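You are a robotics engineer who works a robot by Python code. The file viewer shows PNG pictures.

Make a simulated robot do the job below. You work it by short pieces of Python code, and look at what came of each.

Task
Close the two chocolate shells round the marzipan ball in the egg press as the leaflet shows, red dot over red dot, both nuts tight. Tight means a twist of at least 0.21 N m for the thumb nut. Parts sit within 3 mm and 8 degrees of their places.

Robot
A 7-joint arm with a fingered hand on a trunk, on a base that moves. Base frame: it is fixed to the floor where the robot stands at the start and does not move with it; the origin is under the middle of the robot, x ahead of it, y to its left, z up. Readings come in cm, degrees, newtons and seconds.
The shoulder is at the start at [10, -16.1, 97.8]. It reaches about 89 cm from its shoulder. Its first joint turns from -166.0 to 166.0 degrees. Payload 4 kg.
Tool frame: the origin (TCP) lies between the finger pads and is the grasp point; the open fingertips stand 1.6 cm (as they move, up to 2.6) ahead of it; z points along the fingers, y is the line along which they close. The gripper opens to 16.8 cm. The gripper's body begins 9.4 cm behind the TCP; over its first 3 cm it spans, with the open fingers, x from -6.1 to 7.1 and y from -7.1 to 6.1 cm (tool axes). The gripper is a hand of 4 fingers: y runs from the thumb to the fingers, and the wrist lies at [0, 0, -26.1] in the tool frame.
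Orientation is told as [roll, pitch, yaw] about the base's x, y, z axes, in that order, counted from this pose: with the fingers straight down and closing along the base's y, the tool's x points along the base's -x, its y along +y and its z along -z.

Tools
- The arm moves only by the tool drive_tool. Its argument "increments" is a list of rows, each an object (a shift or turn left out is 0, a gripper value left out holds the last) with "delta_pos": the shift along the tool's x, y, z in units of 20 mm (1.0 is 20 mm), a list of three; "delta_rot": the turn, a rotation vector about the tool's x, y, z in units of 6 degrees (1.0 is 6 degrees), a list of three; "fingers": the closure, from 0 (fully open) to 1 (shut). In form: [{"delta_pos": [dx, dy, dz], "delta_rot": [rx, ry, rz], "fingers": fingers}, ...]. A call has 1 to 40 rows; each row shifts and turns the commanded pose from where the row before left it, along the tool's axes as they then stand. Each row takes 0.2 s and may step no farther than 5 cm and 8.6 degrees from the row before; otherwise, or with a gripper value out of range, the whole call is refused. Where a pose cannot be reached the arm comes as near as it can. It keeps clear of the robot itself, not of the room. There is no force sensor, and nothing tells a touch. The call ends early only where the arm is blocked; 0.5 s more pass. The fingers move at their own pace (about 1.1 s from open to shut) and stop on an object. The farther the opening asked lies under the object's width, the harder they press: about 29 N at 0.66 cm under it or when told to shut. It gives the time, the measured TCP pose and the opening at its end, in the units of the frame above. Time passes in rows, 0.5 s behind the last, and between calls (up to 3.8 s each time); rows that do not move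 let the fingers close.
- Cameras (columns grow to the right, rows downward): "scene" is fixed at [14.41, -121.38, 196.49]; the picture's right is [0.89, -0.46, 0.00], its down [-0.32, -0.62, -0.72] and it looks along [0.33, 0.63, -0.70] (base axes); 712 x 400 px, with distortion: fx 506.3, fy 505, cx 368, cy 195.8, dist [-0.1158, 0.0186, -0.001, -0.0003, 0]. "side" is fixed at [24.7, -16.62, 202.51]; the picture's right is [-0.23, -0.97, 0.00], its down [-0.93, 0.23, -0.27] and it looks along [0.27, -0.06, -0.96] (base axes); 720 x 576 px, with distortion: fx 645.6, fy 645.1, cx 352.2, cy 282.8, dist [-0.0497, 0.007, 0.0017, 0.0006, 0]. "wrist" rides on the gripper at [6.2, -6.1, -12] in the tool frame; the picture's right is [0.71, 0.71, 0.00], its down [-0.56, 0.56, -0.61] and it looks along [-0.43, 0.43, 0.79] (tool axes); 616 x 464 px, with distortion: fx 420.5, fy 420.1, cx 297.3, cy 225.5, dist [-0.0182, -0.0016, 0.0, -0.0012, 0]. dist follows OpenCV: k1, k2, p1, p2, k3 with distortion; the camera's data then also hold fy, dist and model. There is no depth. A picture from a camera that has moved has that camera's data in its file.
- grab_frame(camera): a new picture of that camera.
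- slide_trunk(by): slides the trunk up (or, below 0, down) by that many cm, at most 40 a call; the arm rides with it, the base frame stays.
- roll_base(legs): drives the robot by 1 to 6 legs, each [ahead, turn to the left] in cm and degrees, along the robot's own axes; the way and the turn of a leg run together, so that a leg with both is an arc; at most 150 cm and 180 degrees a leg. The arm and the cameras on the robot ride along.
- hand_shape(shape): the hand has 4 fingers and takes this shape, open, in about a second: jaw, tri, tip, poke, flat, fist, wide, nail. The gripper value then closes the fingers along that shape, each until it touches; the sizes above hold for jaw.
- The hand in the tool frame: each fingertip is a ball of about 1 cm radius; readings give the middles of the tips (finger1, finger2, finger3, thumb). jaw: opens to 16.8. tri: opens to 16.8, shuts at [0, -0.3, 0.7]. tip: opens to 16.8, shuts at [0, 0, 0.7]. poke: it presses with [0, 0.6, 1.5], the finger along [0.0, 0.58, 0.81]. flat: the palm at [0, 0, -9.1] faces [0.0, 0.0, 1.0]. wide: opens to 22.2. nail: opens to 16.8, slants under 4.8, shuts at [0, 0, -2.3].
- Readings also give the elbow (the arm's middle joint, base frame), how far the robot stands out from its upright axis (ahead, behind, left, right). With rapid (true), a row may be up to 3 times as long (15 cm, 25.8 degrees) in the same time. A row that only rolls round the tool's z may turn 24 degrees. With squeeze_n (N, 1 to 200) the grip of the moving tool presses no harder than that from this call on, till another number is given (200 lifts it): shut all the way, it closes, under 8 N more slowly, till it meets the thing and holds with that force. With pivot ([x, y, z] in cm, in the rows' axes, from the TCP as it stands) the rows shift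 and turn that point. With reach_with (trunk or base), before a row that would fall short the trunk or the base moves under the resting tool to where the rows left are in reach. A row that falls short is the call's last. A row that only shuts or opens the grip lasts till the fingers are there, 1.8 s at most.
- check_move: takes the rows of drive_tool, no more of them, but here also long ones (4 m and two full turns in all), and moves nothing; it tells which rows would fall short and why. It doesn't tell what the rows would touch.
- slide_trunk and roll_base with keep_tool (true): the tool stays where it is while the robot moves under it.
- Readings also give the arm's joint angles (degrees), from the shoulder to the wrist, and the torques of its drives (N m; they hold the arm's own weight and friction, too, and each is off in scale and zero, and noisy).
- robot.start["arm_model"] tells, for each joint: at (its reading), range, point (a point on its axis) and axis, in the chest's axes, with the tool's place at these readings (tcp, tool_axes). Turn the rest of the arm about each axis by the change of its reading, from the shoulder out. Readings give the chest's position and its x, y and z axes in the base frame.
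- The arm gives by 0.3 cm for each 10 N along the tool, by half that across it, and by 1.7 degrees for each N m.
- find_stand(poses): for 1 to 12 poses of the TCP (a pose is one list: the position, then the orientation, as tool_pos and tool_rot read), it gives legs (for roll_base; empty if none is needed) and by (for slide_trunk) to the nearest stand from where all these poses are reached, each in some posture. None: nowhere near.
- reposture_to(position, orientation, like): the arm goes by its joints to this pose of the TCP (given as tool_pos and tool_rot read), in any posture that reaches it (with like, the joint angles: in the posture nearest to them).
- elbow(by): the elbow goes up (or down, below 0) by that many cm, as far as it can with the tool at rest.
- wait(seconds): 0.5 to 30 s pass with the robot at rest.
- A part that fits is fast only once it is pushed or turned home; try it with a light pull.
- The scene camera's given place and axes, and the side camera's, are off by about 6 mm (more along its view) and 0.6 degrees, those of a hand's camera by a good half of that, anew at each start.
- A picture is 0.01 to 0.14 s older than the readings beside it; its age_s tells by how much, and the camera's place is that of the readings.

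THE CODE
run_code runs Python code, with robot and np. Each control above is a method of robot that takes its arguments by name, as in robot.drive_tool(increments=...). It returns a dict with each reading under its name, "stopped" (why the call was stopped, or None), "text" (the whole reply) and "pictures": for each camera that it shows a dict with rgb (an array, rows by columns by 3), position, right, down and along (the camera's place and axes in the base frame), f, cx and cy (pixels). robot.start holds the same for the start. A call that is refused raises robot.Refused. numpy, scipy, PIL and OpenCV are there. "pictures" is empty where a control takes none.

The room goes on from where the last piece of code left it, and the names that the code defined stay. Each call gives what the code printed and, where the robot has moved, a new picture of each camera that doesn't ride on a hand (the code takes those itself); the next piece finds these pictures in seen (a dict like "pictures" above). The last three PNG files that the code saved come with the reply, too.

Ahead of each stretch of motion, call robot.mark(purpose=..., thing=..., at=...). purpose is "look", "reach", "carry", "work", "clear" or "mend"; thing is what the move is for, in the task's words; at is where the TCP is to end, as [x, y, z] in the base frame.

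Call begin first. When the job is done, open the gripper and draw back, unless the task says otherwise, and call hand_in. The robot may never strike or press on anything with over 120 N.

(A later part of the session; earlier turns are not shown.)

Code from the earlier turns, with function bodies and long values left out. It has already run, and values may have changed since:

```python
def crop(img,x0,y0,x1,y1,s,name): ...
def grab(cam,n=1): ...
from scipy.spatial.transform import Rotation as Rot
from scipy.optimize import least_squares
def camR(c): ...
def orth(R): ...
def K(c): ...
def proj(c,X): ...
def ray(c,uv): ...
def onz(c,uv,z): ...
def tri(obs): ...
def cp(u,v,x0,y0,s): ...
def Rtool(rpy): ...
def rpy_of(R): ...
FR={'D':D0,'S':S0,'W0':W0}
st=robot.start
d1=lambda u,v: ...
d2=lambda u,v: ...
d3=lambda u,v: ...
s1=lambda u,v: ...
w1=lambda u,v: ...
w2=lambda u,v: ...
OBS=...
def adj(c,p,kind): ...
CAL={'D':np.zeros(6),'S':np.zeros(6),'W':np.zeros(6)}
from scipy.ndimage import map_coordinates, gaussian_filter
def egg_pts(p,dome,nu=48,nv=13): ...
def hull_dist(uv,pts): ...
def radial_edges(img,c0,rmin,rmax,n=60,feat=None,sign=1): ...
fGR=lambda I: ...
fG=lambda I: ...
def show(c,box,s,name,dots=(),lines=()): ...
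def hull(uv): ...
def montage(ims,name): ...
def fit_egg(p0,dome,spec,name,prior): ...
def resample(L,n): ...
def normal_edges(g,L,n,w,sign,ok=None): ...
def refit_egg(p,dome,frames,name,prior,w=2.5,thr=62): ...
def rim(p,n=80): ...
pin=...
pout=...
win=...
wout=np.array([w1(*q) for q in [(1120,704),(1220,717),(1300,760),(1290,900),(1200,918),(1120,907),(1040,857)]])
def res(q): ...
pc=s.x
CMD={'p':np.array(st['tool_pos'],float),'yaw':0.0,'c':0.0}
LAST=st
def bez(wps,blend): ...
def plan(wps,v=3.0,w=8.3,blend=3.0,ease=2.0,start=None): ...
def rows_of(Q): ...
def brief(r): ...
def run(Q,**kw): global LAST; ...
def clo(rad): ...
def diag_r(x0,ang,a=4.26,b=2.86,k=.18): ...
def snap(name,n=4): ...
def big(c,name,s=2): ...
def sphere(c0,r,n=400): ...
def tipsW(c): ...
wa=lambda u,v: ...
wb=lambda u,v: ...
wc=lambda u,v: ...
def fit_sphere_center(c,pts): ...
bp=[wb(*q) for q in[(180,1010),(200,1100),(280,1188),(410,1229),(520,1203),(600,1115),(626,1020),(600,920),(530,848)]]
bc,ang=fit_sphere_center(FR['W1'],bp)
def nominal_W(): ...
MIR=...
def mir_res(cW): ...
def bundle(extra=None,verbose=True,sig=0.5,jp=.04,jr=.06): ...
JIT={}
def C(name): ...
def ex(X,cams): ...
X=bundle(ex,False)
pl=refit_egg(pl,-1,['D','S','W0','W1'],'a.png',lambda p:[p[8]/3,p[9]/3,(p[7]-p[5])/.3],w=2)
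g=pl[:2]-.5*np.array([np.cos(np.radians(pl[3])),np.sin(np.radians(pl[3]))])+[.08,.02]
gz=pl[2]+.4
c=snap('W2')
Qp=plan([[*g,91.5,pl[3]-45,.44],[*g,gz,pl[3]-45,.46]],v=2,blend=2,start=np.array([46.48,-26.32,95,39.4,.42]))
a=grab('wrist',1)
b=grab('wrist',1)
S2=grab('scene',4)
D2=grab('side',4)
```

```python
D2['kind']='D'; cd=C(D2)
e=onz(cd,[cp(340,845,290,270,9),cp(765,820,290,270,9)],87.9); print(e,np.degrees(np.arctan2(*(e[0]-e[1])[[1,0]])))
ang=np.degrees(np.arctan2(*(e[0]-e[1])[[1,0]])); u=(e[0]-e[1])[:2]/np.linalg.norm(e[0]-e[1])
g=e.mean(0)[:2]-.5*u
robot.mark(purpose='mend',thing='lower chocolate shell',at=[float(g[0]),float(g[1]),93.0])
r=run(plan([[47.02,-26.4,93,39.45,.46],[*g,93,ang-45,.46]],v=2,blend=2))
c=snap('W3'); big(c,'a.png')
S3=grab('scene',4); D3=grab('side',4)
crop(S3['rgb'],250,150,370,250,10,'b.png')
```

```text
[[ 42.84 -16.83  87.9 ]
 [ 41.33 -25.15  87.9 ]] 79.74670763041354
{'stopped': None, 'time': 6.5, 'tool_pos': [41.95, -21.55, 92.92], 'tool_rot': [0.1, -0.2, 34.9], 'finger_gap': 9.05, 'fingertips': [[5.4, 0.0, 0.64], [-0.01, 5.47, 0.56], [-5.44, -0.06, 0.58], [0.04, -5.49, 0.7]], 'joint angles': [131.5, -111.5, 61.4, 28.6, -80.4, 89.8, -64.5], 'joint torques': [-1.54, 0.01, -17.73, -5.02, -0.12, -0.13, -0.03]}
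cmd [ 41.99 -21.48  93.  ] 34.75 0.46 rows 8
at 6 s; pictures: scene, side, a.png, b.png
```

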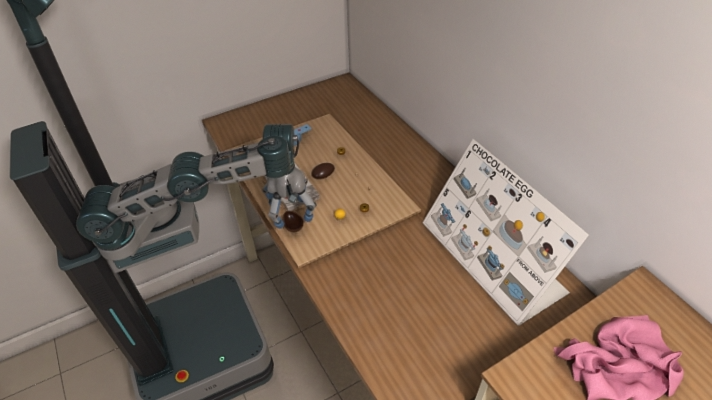

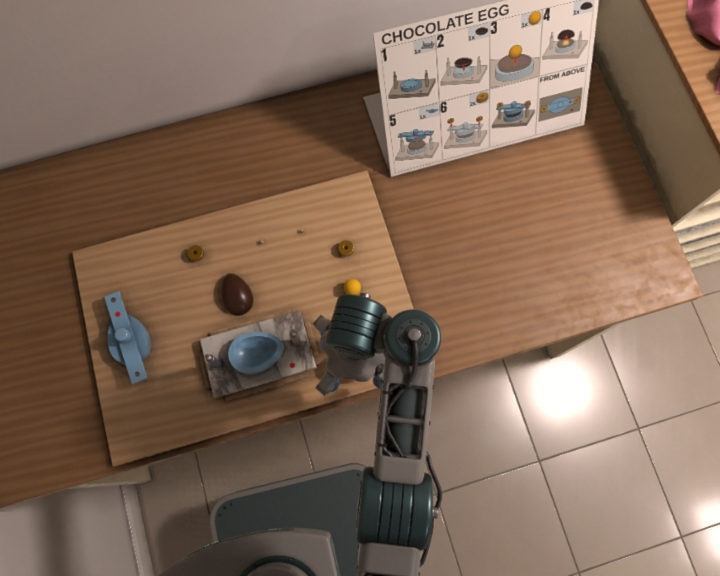

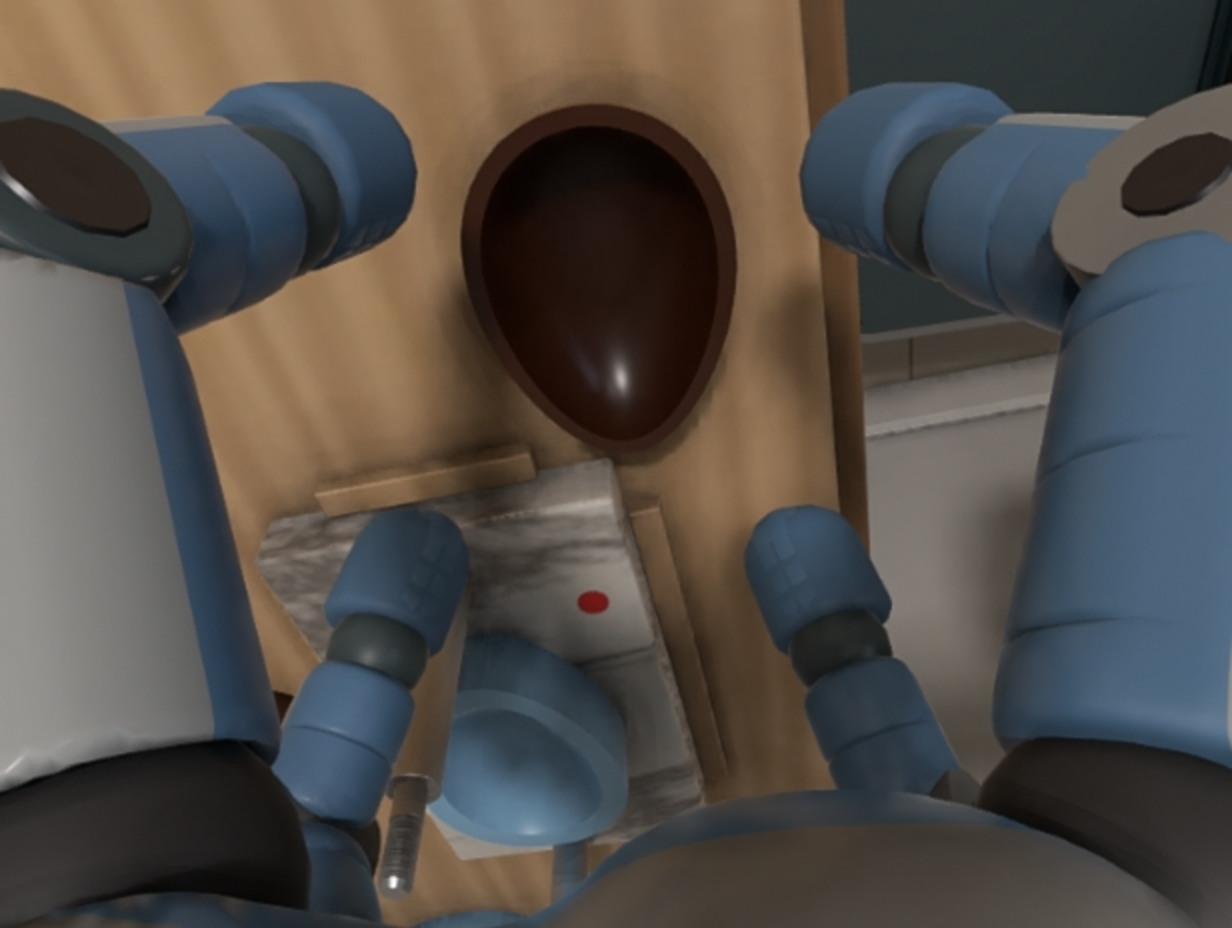

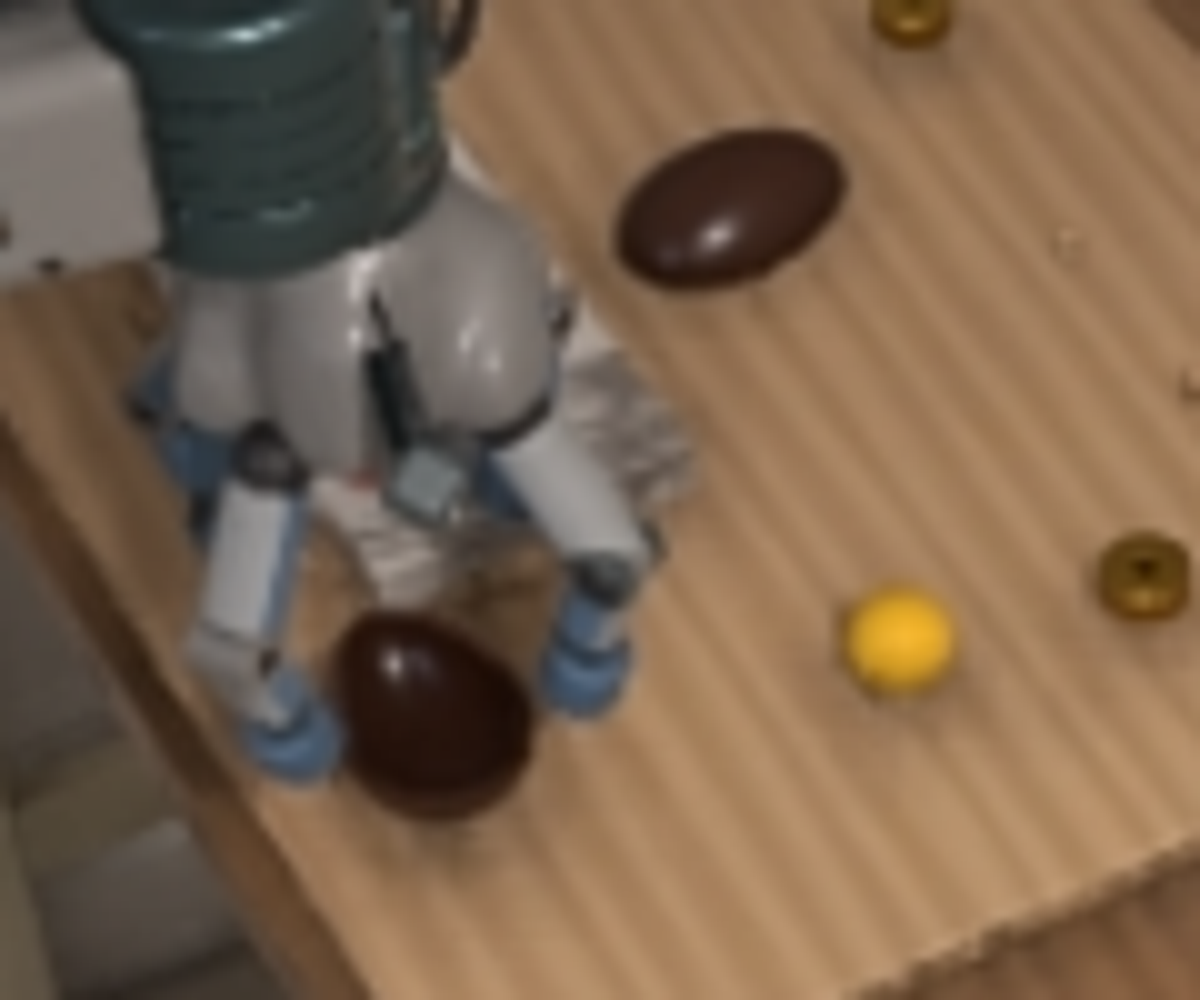

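```python
def red_centroid(img,uv,R=14):
    x,y=np.round(uv).astype(int); I=img[y-R:y+R+1,x-R:x+R+1].astype(float)
    f=(I[...,0]-.5*(I[...,1]+I[...,2])); bg=np.median(np.r_[f[0],f[-1],f[:,0],f[:,-1]]); w=np.clip((f-bg)/(f.max()-bg)-.25,0,.5)
    yy,xx=np.mgrid[-R:R+1,-R:R+1]; return np.array([x+(w*xx).sum()/w.sum(),y+(w*yy).sum()/w.sum()])
OBS['dot']['W3']=red_centroid(FR['W3']['rgb'],w2(593,602)); print(OBS['dot']['W3'],red_centroid(FR['W1']['rgb'],OBS['dot']['W1']),OBS['dot']['W1'])
c=C('W3')
show(c,(120,210,380,460),5,'a.png',[proj(c,[X[k] for k in X])])
S3['kind']='S'; FR['S3']=S3
pl2=refit_egg(np.r_[42.1,-21.1,87.9,84,pl[4:7],2.7,0,0],-1,['S3','W3'],'b.png',lambda p:[p[8]/1,p[9]/1,(p[7]-2.7)/.1,(p[4]-4.25)/.03,(p[5]-2.88)/.03,(p[6]-.2)/.02,(p[2]-87.9)/.1],w=6); print(pl2)
```

```text
[296.33 300.7 ] [353.14 322.35] [352.93 322.21]
[ 41.96 -21.02  87.97  87.31   4.24   2.91   0.21   2.6    3.04   0.35]
at 6 s; pictures: a.png, b.png
```

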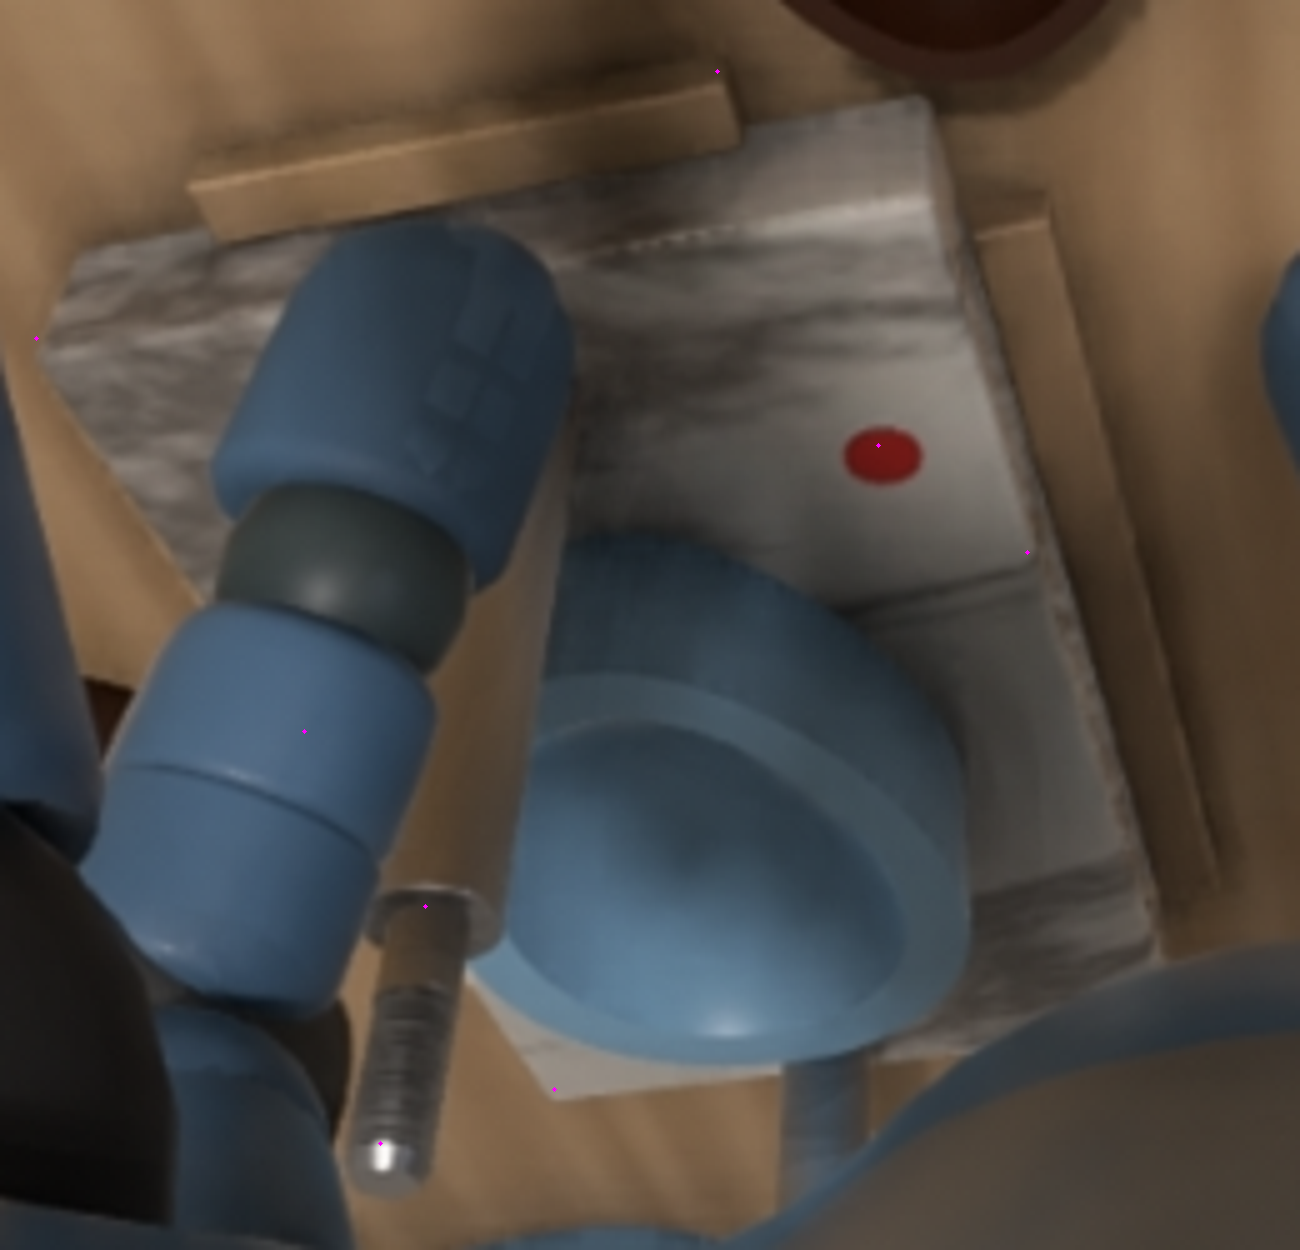

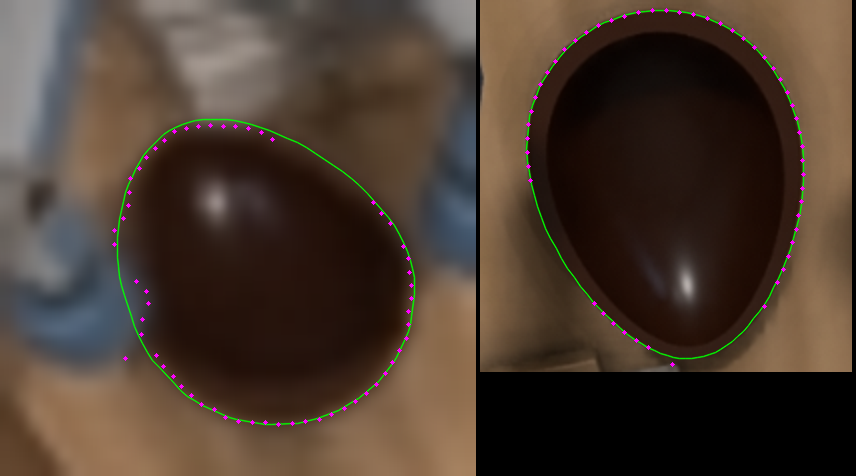

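```python
w3=lambda u,v:cp(u,v,120,210,5)
OBS['mFL']['W3']=w3(555,1100); OBS['mFR']['W3']=w3(38,352); OBS['vein2']['W3']=w3(1030,567); OBS['bat1']['W3']=w3(722,88); OBS['mNR']['W3']=w3(928,197); OBS['shR']['W3']=w3(434,922)
del FR['W2']
robot.mark(purpose='reach',thing='lower chocolate shell',at=[42.0,-21.5,88.35])
r=run(plan([[42.0,-21.47,91,41.5,.46],[42.0,-21.47,88.35,42.3,.46]],v=1.5,blend=1.5))
c=grab('wrist',1); big(c,'a.png'); print(c['position'])
```

```text
{'stopped': None, 'time': 7.4, 'tool_pos': [41.87, -21.27, 91.6], 'tool_rot': [0.0, -0.2, 38.8], 'finger_gap': 9.05, 'fingertips': [[5.4, 0.0, 0.64], [-0.01, 5.47, 0.56], [-5.44, -0.06, 0.58], [0.04, -5.49, 0.7]], 'joint angles': [132.1, -112.3, 64.4, 25.7, -82.8, 89.8, -65.7], 'joint torques': [-1.21, 0.2, -17.41, -5.55, -0.01, -0.01, -0.02]}
cmd [ 42.   -21.47  88.35] 42.3 0.46 rows 6
[ 41.01 -30.07 103.58]
at 7 s; pictures: scene, side, a.png
```

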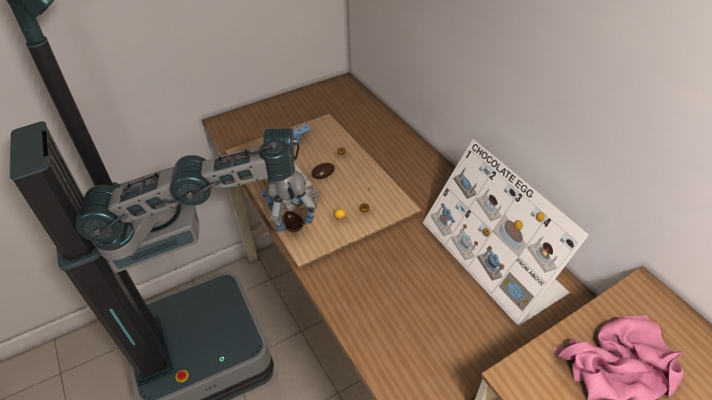

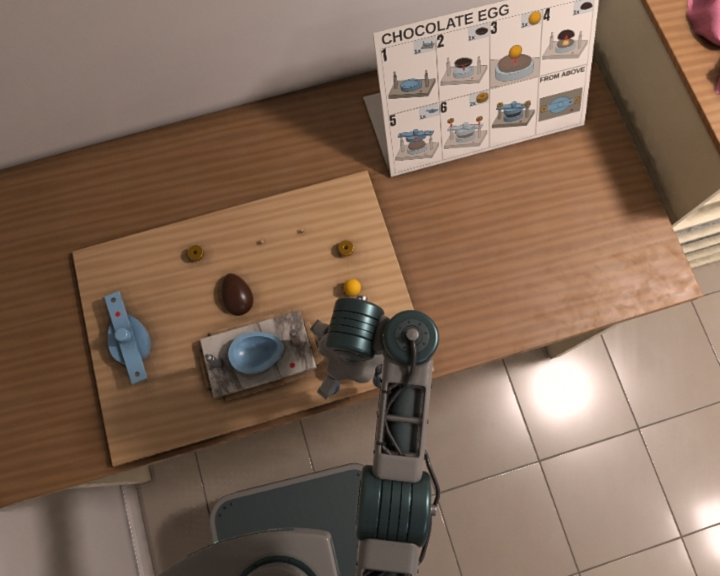

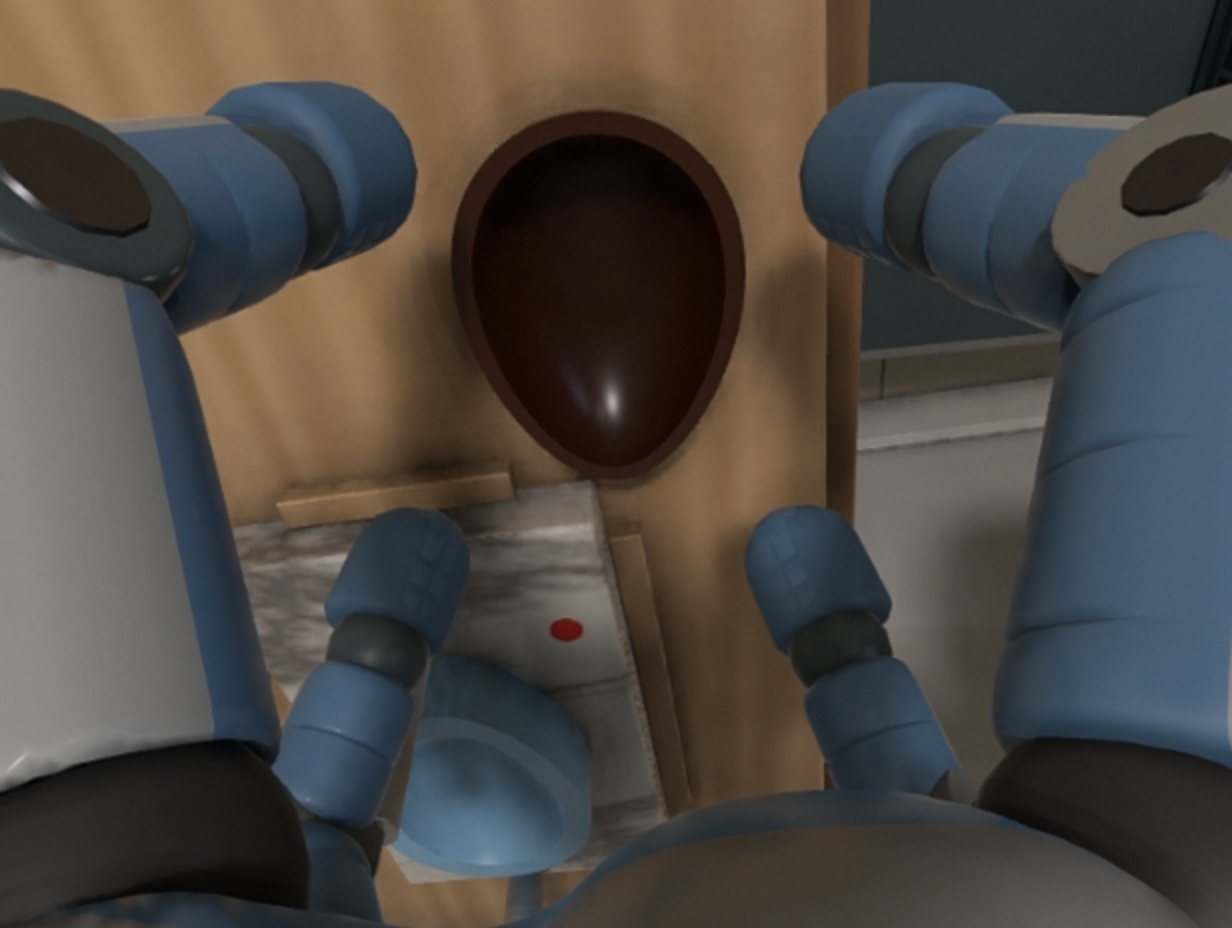

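```python
print(LAST['text'])
CMD.update(p=np.array([41.87,-21.27,91.75]),yaw=38.8)
print(robot.check_move(increments=rows_of(plan([[42.0,-21.47,88.35,42.3,.46]],v=1.5)))['text'])
AM=st['arm_model']
def fk(q,chest=np.array([0,.04,105.72]),full=False):
    R=np.eye(3); t=np.zeros(3); pts=[]
    for i in range(7):
        a=np.array(AM['axis'][i]); p=np.array(AM['point'][i]); pts.append(R@p+t+chest)
        Ri=Rot.from_rotvec(a*np.radians(q[i]-AM['at'][i])).as_matrix()
        t=R@(p-Ri@p)+t; R=R@Ri
    P_=R@np.array(AM['tcp'])+t+chest; Rt=R@np.array(AM['tool_axes']).T
    return (P_,Rt,np.array(pts)) if full else (P_,Rt)
for q in (st['joint angles'],LAST['joint angles']):
    p,R,pts=fk(q,full=True); print(p,rpy_of(R)); print(pts)
```

```text
time: 7.4
tool_pos: [41.87, -21.27, 91.6]
tool_rot: [0.0, -0.2, 38.8]
finger_gap: 9.05
shape: jaw
fingertips: [[5.4, 0.0, 0.64], [-0.01, 5.47, 0.56], [-5.44, -0.06, 0.58], [0.04, -5.49, 0.7]]
joint angles: [132.1, -112.3, 64.4, 25.7, -82.8, 89.8, -65.7]
joint torques: [-1.21, 0.2, -17.41, -5.55, -0.01, -0.01, -0.02]
elbow: [18.54, -21.03, 114.16]
out of reach, approached as far as the arm can: row 3 (row 3: the arm would meet the robot's body; short by 1.0 cm and 2.0 degrees)
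joints allow a turn about the tool's z of: [0.0, -100.0]
trunk travel left (down, up): [-54.2, 4.8]
robot x, y, heading: [-0.02, 0.17, -0.1]
stands out: [49.7, 25.5, 26.7, 32.9]
chest position: [-0.02, 0.05, 106.06]
chest axes: [[1.0, 0.0, 0.0001], [0.0, 1.0, -0.0001], [-0.0001, 0.0001, 1.0]]
would fall short: row 2, 3, 4, 5 (row 2: the arm would meet the robot's body; short by 0.9 cm and 1.0 degrees; another posture of the arm reaches the last pose; with reach_with the robot looks for a place from which the rows are in reach)
fingertips at the last pose, as now bent (base frame): [[38.0, -25.2, 87.6], [38.4, -17.6, 87.6], [46.0, -17.9, 87.6], [45.7, -25.6, 87.5]]
[ 32.43 -36.39 109.63] [-0.01 -0.   -0.1 ]
[[  6.     0.05  89.75]
 [  9.99 -16.06  97.75]
 [  9.99 -16.06 105.73]
 [ 11.41 -17.64 132.11]
 [ 25.6  -33.33 135.71]
 [ 32.43 -36.39 135.71]
 [ 32.43 -36.39 128.71]]
[ 41.89 -21.21  91.3 ] [ 0.16 -0.13 38.7 ]
[[  6.     0.05  89.75]
 [ -5.13 -12.27  97.75]
 [ -5.13 -12.27 105.73]
 [ 18.58 -20.81 113.82]
 [ 38.49 -27.97 117.38]
 [ 41.9  -21.3  117.38]
 [ 41.89 -21.28 110.38]]
at 7 s; pictures: scene, side
```

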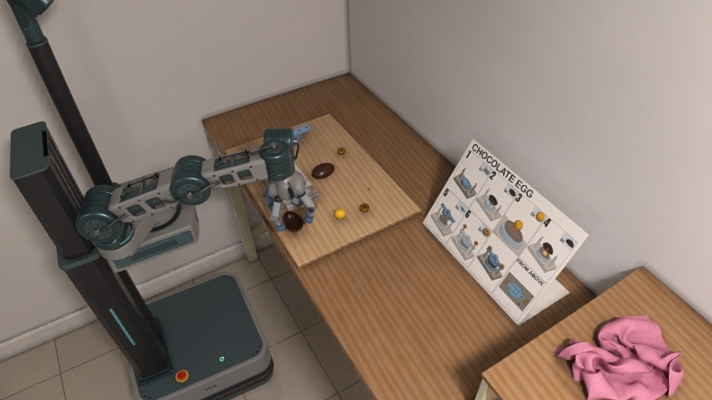

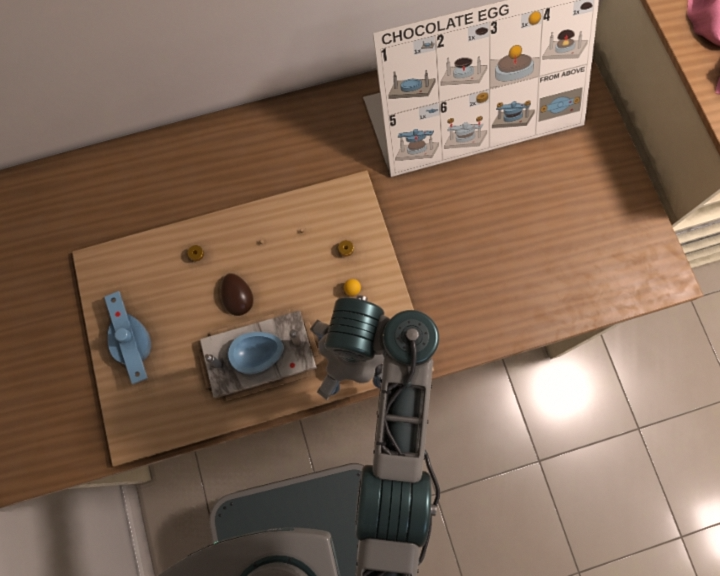

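```python
CT=np.array([6.15,-6.15,-12.0])
RCT=orth(np.mean([camR(FR[f])@FR[f]['Rt'] for f in FR if f[0]=='W'],0)); print(np.round(RCT,4).tolist())
def toolpose(c):
    Rt=orth(camR(c)).T@RCT; return c['position']-Rt@CT,Rt
for f in FR:
    if f[0]=='W': p,R=toolpose(FR[f]); print(f,p,rpy_of(R),FR[f]['pt'],rpy_of(FR[f]['Rt']))
robot.mark(purpose='reach',thing='lower chocolate shell',at=[41.9,-21.3,88.3])
LAST=robot.slide_trunk(by=-3.3); print(LAST['text'])
c=grab('wrist',1); big(c,'a.png'); p,R=toolpose(c); print(p,rpy_of(R))
```

```text
[[0.7077, 0.7065, -0.0013], [-0.5581, 0.558, -0.6141], [-0.4332, 0.4353, 0.7892]]
W0 [ 32.46 -36.41 109.58] [ 0.06 -0.01  0.07] [ 32.51 -36.43 109.79] [ 0.  -0.1  0. ]
W1 [ 46.4  -26.39  94.7 ] [-0.23  0.05 39.38] [ 46.31 -26.37  94.96] [-0.2  0.  39.4]
W3 [ 41.85 -21.55  92.92] [ 0.07 -0.34 34.84] [ 41.95 -21.55  92.92] [ 0.1 -0.2 34.9]
time: 8.5
tool_pos: [41.94, -21.35, 88.29]
tool_rot: [0.1, -0.3, 38.6]
finger_gap: 9.05
shape: jaw
fingertips: [[5.4, 0.0, 0.64], [-0.01, 5.47, 0.56], [-5.44, -0.06, 0.58], [0.04, -5.49, 0.7]]
joint angles: [132.2, -112.2, 64.7, 25.4, -83.0, 89.8, -65.6]
joint torques: [-0.74, -0.34, -18.22, -5.33, -0.15, 0.0, 0.04]
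elbow: [18.42, -20.72, 111.0]
trunk travel left (down, up): [-50.9, 8.1]
robot x, y, heading: [-0.02, 0.17, -0.1]
stands out: [49.7, 25.5, 26.7, 33.0]
chest position: [-0.01, 0.08, 102.86]
chest axes: [[1.0, 0.0, 0.0], [0.0, 1.0, 0.0001], [0.0, -0.0001, 1.0]]
[ 41.96 -21.33  88.24] [ 0.1  -0.29 38.57]
at 9 s; pictures: scene, side, a.png
```

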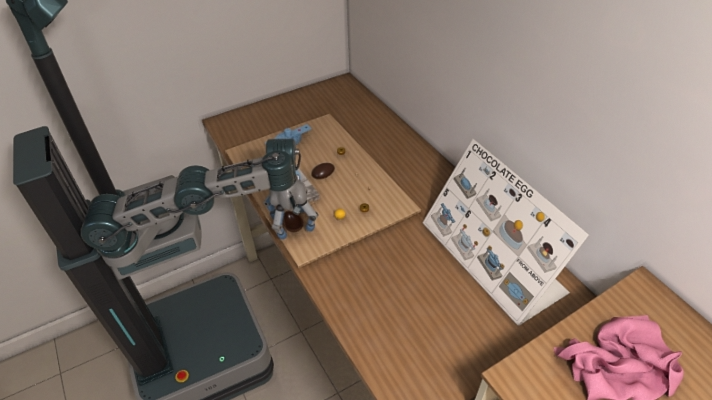

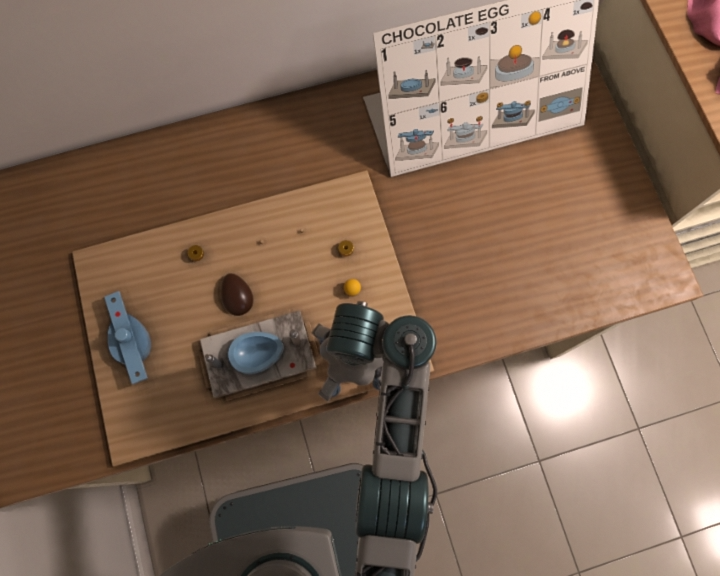

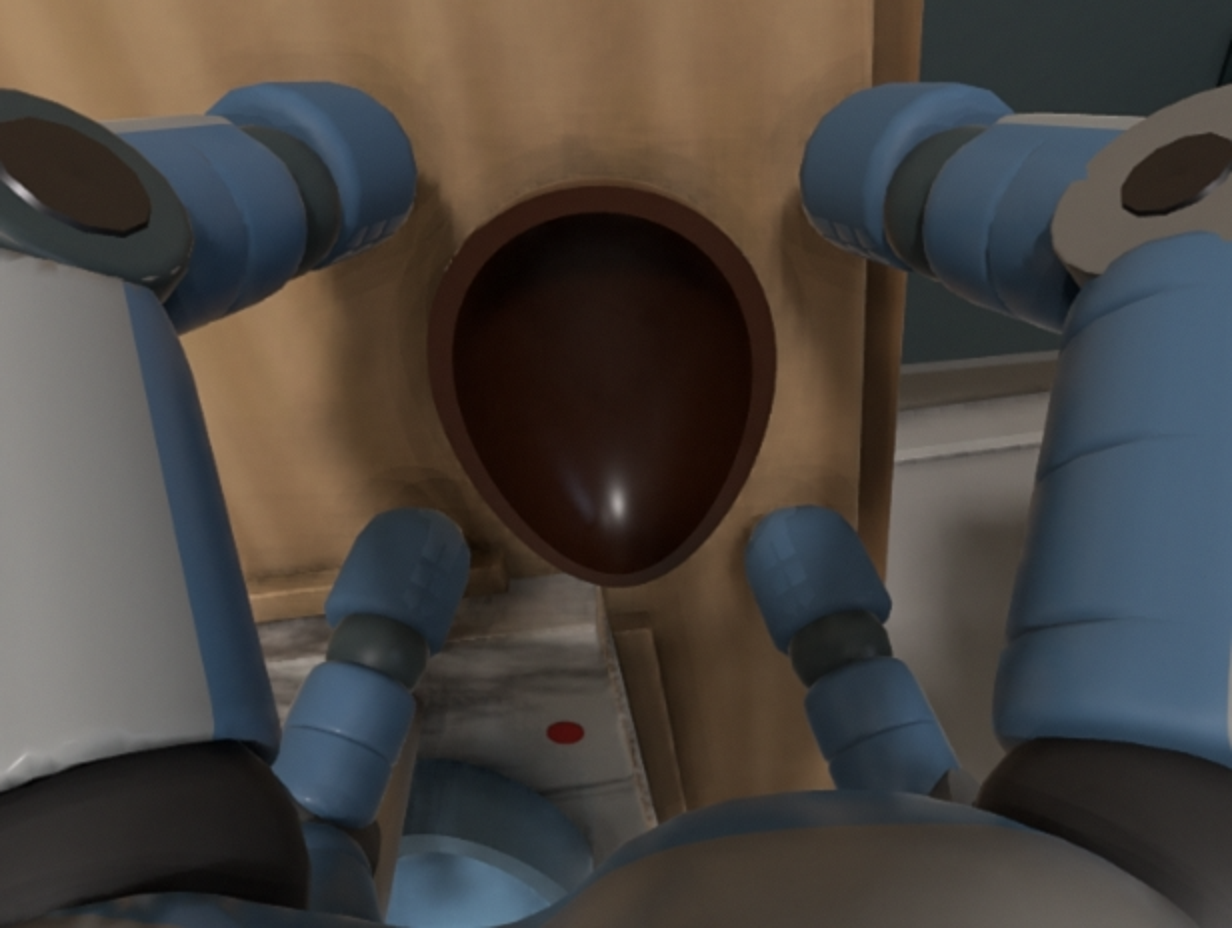

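```python
c=snap('W4'); OBS['dot']['W4']=red_centroid(c['rgb'],w2(565,733))
def grip(cl,sq=None):
    global LAST
    kw={} if sq is None else {'squeeze_n':sq}
    LAST=robot.drive_tool(increments=[{'fingers':cl}],**kw); CMD['c']=cl; brief(LAST); return LAST
grip(1.0,4)
c=grab('wrist',2); big(c,'a.png'); p,R=toolpose(c); print(p,rpy_of(R))
```

```text
{'stopped': None, 'time': 10.1, 'tool_pos': [41.94, -21.35, 88.29], 'tool_rot': [0.0, -0.3, 38.6], 'finger_gap': 6.28, 'fingertips': [[4.15, -0.05, 0.75], [-0.05, 4.28, 0.65], [-3.98, -0.03, 0.57], [-0.04, -4.02, 0.67]], 'joint angles': [132.1, -112.2, 64.7, 25.4, -83.0, 89.8, -65.5], 'joint torques': [-0.62, -0.33, -17.61, -5.53, -0.13, -0.01, 0.01]}
[ 41.96 -21.34  88.25] [ 0.08 -0.28 38.55]
at 10 s; pictures: scene, side, a.png
```

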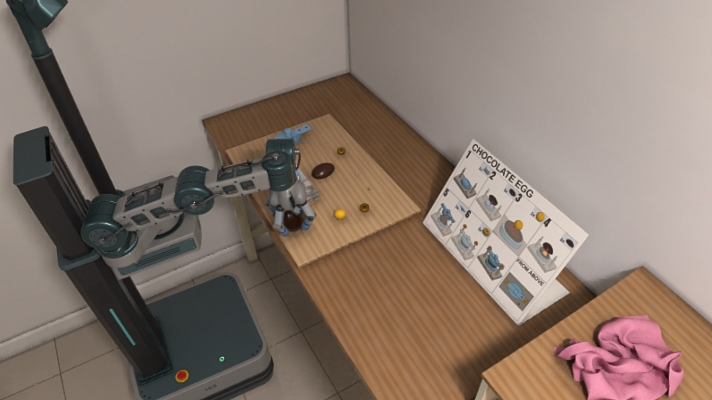

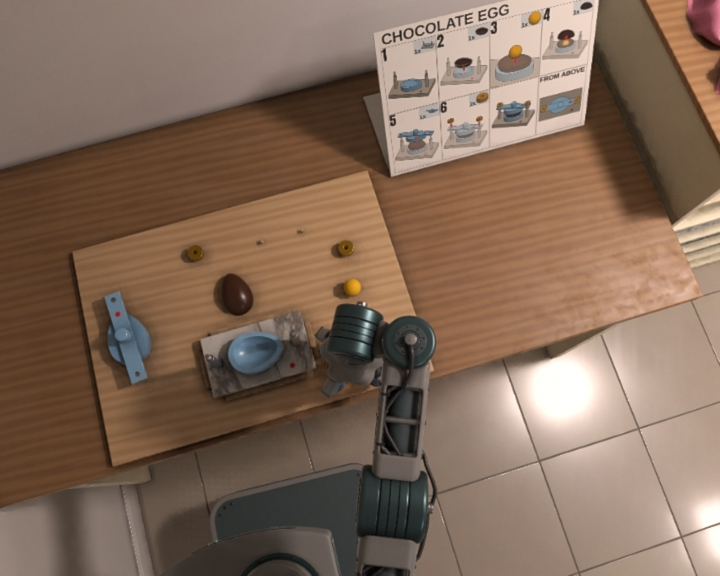

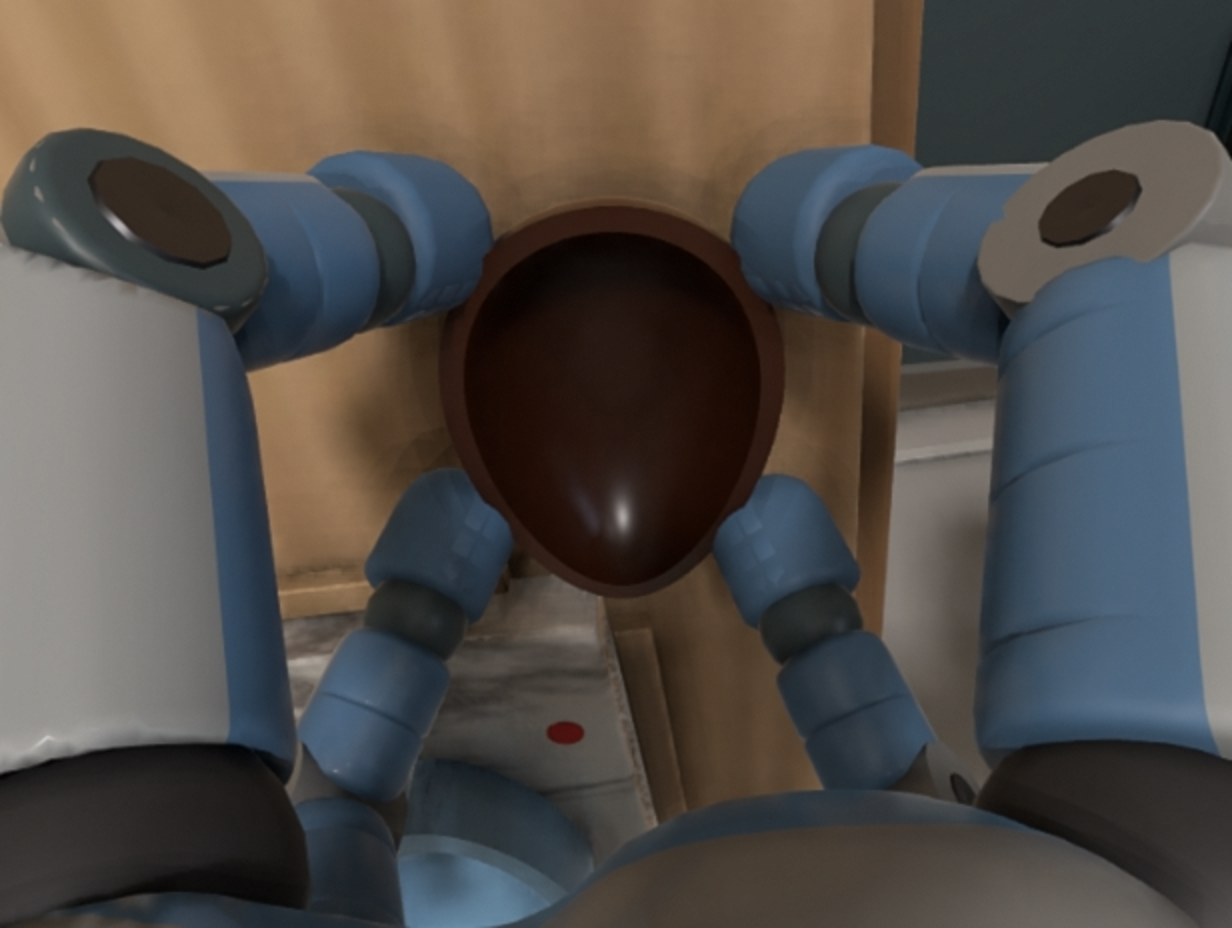

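```python
def nominal_W():
    c=dict(FR['W0']); c['position']=CT.copy(); c['right'],c['down'],c['along']=RCT; return c
def camT(): return adj(nominal_W(),CAL['W'],0)
X=bundle(ex,True,jp=.06,jr=.08)
H=grab('wrist',4); H['kind']='W'
def fit_inhand(img,p,dome,name,prior,thr=62):
    cT=camT(); F=np.diag([1.,-1,-1])
    for it,w in enumerate((8,4,2.5)):
        E=normal_edges(img[...,1].astype(float),hull(proj(cT,egg_pts(p,dome)@F)),90,w,1,lambda i,o:o>thr and i<50)
        bl=map_coordinates(img[...,2].astype(float)-img[...,0],(E+(E-E.mean(0))*.05)[:,::-1].T,order=1); E=E[bl<-8]
        p=least_squares(lambda p:np.r_[hull_dist(proj(cT,egg_pts(p,dome)@F),E)/.5,prior(p)],p,loss='cauchy',x_scale=[1,1,1,10,1,1,.1,1,10,10]).x
    show({'rgb':img},(170,50,450,340),4,name,[E],[hull(proj(cT,egg_pts(p,dome)@F))]); return p
ph=fit_inhand(H['rgb'],np.r_[-.35,-.35,-.35,-135,4.25,2.88,.2,2.7,0,0],-1,'a.png',lambda p:[p[8]/2,p[9]/2,(p[7]-2.7)/.1,(p[4]-4.25)/.02,(p[5]-2.88)/.02,(p[6]-.205)/.01],thr=55); print(ph)
w3in=np.array([w3(*q) for q in [(560,735),(640,722),(740,748),(830,812),(890,885),(905,940),(880,995),(800,1033),(700,1037),(600,1010),(530,960)]])
w3out=np.array([w3(*q) for q in [(560,680),(640,675),(760,707),(870,780),(945,865),(970,935),(940,1000),(850,1050),(720,1064),(600,1045),(510,1005)]])
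w1in=np.array([wa(*q) for q in [(760,887),(860,922),(960,1000),(1015,1090),(1022,1140),(545,1005),(520,1100),(550,1190)]])
w1out=np.array([wa(*q) for q in [(760,830),(880,868),(1000,950),(1075,1045),(500,950),(450,1100),(490,1205),(580,1275)]])
def res(q):
    a=rim(np.r_[q[:4],q[4:7]]); b=rim(np.r_[q[:4],q[7:10]])
    return np.r_[np.concatenate([hull_dist(proj(C(f),a),i) for f,i in(('D',pin),('W0',win),('W3',w3in),('W1',w1in))]),np.concatenate([hull_dist(proj(C(f),b),i) for f,i in(('D',pout),('W0',wout),('W3',w3out),('W1',w1out))])]
s=least_squares(res,pc,loss='soft_l1'); pc=s.x; print(pc,np.std(s.fun))
d=X['postR']-X['postL']; print((X['postR']+X['postL'])/2,np.degrees(np.arctan2(d[1],d[0])),np.linalg.norm(d))
```

```text
{'D': array([ 0.07, -0.02, -0.32,  0.05, -0.18, -0.1 ]), 'S': array([-0.07, -0.04, -0.01,  0.01, -0.14, -0.7 ]), 'W': array([-0.2 ,  0.06,  0.24,  0.24,  0.13, -0.18])} [0.04 0.17 0.24 0.15 0.15 0.13]
mir [-0.15 -0.96 -0.34 -0.49 -0.33 -0.69 -0.48  0.22 -0.15 -1.06  1.04 -0.13  0.73  0.33]
{'W0': array([-0.01,  0.02,  0.  ,  0.03, -0.01, -0.01]), 'W1': array([ 0.03,  0.07, -0.01,  0.05, -0.03,  0.01]), 'W3': array([-0.03, -0.04, -0.  , -0.03,  0.01,  0.  ]), 'W4': array([ 0.01, -0.05,  0.02, -0.03, -0.01,  0.  ])}
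dot [ 44.18 -10.6   87.27] [0.06 0.19 0.3 ] {'D': [0.1, 0.1], 'S': [0.2, 0.1], 'W0': [0.1, 0.0], 'W1': [0.1, 0.2], 'W3': [-0.2, 0.4], 'W4': [0.1, -0.4]}
ball [ 55.82 -24.55  87.08] [0.13 0.18 0.35] {'D': [0.0, 0.2], 'S': [0.0, -0.1], 'W0': [0.0, -0.1], 'W1': [-0.1, 0.0]}
nutR [ 63.78 -25.21  86.98] [0.16 0.19 0.35] {'D': [0.1, -0.1], 'S': [0.1, -0.3], 'W0': [0.2, -0.4]}
nutL [69.6   2.81 86.98] [0.18 0.26 0.35] {'D': [0.1, -0.1], 'S': [-0.0, -0.0], 'W0': [0.2, 0.0]}
bNR [ 37.54 -35.39  85.04] [0.1  0.16 0.36] {'D': [0.0, 0.4], 'S': [-0.1, -0.2], 'W0': [-0.4, 0.2]}
bFR [ 79.25 -33.23  85.06] [0.22 0.22 0.36] {'D': [-0.2, 0.1], 'S': [0.2, 0.3]}
bFL [76.1  26.5  85.06] [0.23 0.35 0.36] {'D': [-0.1, 0.1], 'S': [0.3, 0.3]}
bNL [34.44 24.3  85.04] [0.15 0.31 0.36] {'D': [0.1, 0.1], 'S': [0.0, -0.5]}
postR [ 48.22 -12.32  96.25] [0.09 0.2  0.3 ] {'S': [-0.2, -0.1], 'W0': [0.0, 0.1]}
postL [47.16  2.15 96.26] [0.12 0.22 0.3 ] {'D': [-0.2, -0.2], 'S': [-0.4, 0.6]}
bardot [60.74 18.51 88.32] [0.19 0.32 0.42] {'D': [-0.0, -0.0], 'S': [-0.0, 0.0]}
barholeF [63.64 18.95 88.32] [0.2  0.32 0.42] {'D': [0.0, 0.1], 'S': [0.2, -0.1]}
knob [56.26 17.8  90.33] [0.18 0.32 0.46] {'D': [0.0, 0.0], 'S': [0.1, -0.0]}
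mFR [ 53.68 -14.18  87.26] [0.1  0.18 0.31] {'D': [0.1, -0.2], 'W0': [-0.2, 0.1], 'S': [-0.4, 0.1], 'W3': [0.1, 0.1]}
mFL [52.76  4.75 87.27] [0.1  0.24 0.31] {'D': [-0.0, -0.1], 'W0': [-0.6, 0.4], 'S': [0.1, -0.0], 'W1': [0.3, 0.0], 'W3': [0.2, -0.0]}
peg1 [ 69.46 -17.79  86.14] [0.2  0.21 0.39] {'D': [0.1, -0.2], 'W0': [0.4, -0.0]}
peg2 [69.12 -9.76 85.96] [0.2  0.23 0.39] {'D': [-0.0, 0.0], 'W0': [-0.1, 0.0]}
mNR [ 42.92 -14.74  87.27] [0.06 0.19 0.31] {'W1': [0.2, 0.1], 'W3': [-0.1, -0.0]}
shR [ 48.22 -12.32  93.99] [0.08 0.2  0.28] {'W1': [0.3, -0.1], 'W0': [0.0, 0.1], 'W3': [-0.3, 0.0]}
bat1 [ 45.13 -15.63  85.9 ] [0.07 0.21 0.34] {'W1': [-0.1, 0.6], 'W0': [0.0, -0.3], 'W3': [-0.0, -0.3]}
vein1 [53.3  -6.1  87.27] [0.1  0.21 0.31] {'W1': [-0.1, -0.1], 'D': [-0.0, 0.1]}
vein2 [42.66 -8.22 87.28] [0.07 0.2  0.3 ] {'W1': [-0.1, -0.1], 'D': [-0.1, -0.2], 'W0': [0.2, 0.3], 'W3': [0.2, -0.3]}
[  -0.26   -0.47   -0.05 -130.73    4.25    2.88    0.21    1.09   -1.43    0.44]
[ 47.85  -4.88  89.43 -87.77   3.99   2.67   0.18   4.92   3.49   0.16] 0.5676549480096266
[47.69 -5.09 96.26] -85.79462051135208 14.507566231769058
at 10 s; pictures: a.png
```

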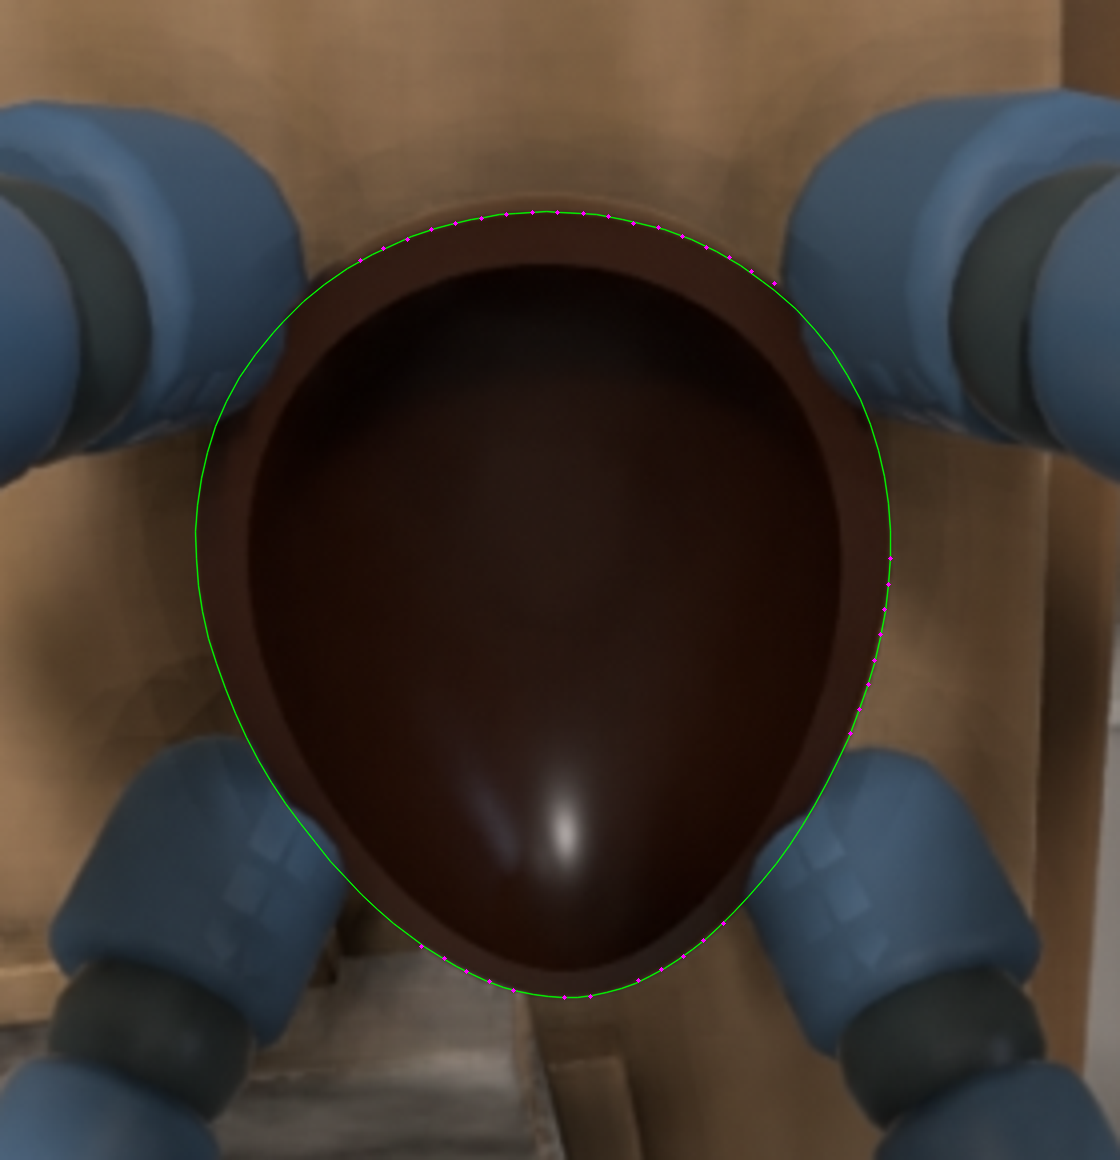

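```python
p,R=toolpose(H); CMD.update(p=p.copy(),yaw=rpy_of(R)[2],c=1.0)
def chk(Q):
    rows=rows_of(Q)
    if len(rows)>40: rows=rows_of(np.vstack([Q[:-1:2],Q[-1:]]))
    t=robot.check_move(increments=rows)['text']; print(len(rows),t.split('\n')[0]); return t.startswith('every row')
def run(Q,**kw):
    global LAST
    rows=rows_of(Q)
    for i in range(0,len(rows),40):
        r=robot.drive_tool(increments=rows[i:i+40],**kw); LAST=r
        if r['stopped'] or 'out of reach' in r['text']: print('STOPPED',r['text']); raise RuntimeError('stopped')
    CMD.update(p=Q[-1,:3].copy(),yaw=Q[-1,3],c=Q[-1,4]); brief(r)
    c=grab('wrist',1); p,R=toolpose(c)
    print('cmd',CMD['p'],round(CMD['yaw'],2),round(CMD['c'],3),'rows',len(rows),'| cam-tool',p,rpy_of(R),'chest z',r['chest position'][2]); return r
Q=plan([[41.96,-21.34,92,38.5,1],[42.5,-20.5,101,-25,1],[47.7,-4.45,101,-130,1],[47.7,-4.45,95.5,-136.3,1]],blend=3)
Qc=plan([[47.7,-4.45,91.2,-136.3,1]],start=Q[-1])
if chk(np.vstack([Q,Qc[1:]])):
    robot.mark(purpose='carry',thing='lower chocolate shell',at=[47.7,-4.45,91.2])
    run(Q); c=snap('W5'); big(c,'a.png')
```

```text
29 every row is in reach
{'stopped': None, 'time': 15.5, 'tool_pos': [47.42, -4.46, 95.34], 'tool_rot': [0.0, -0.1, -135.7], 'finger_gap': 6.25, 'fingertips': [[4.0, 0.05, 0.6], [0.04, 4.2, 0.59], [-3.98, -0.03, 0.57], [-0.04, -4.02, 0.67]], 'joint angles': [94.4, -110.3, 28.5, 73.0, 0.2, 78.6, 61.3], 'joint torques': [-0.4, -0.3, -14.57, -6.14, -0.18, -0.14, 0.01]}
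cmd [47.7  -4.45 95.5 ] -136.3 1.0 rows 25 | cam-tool [47.47 -4.53 95.51] [   0.02   -0.13 -135.82] chest z 102.39
at 15 s; pictures: scene, side, a.png
```

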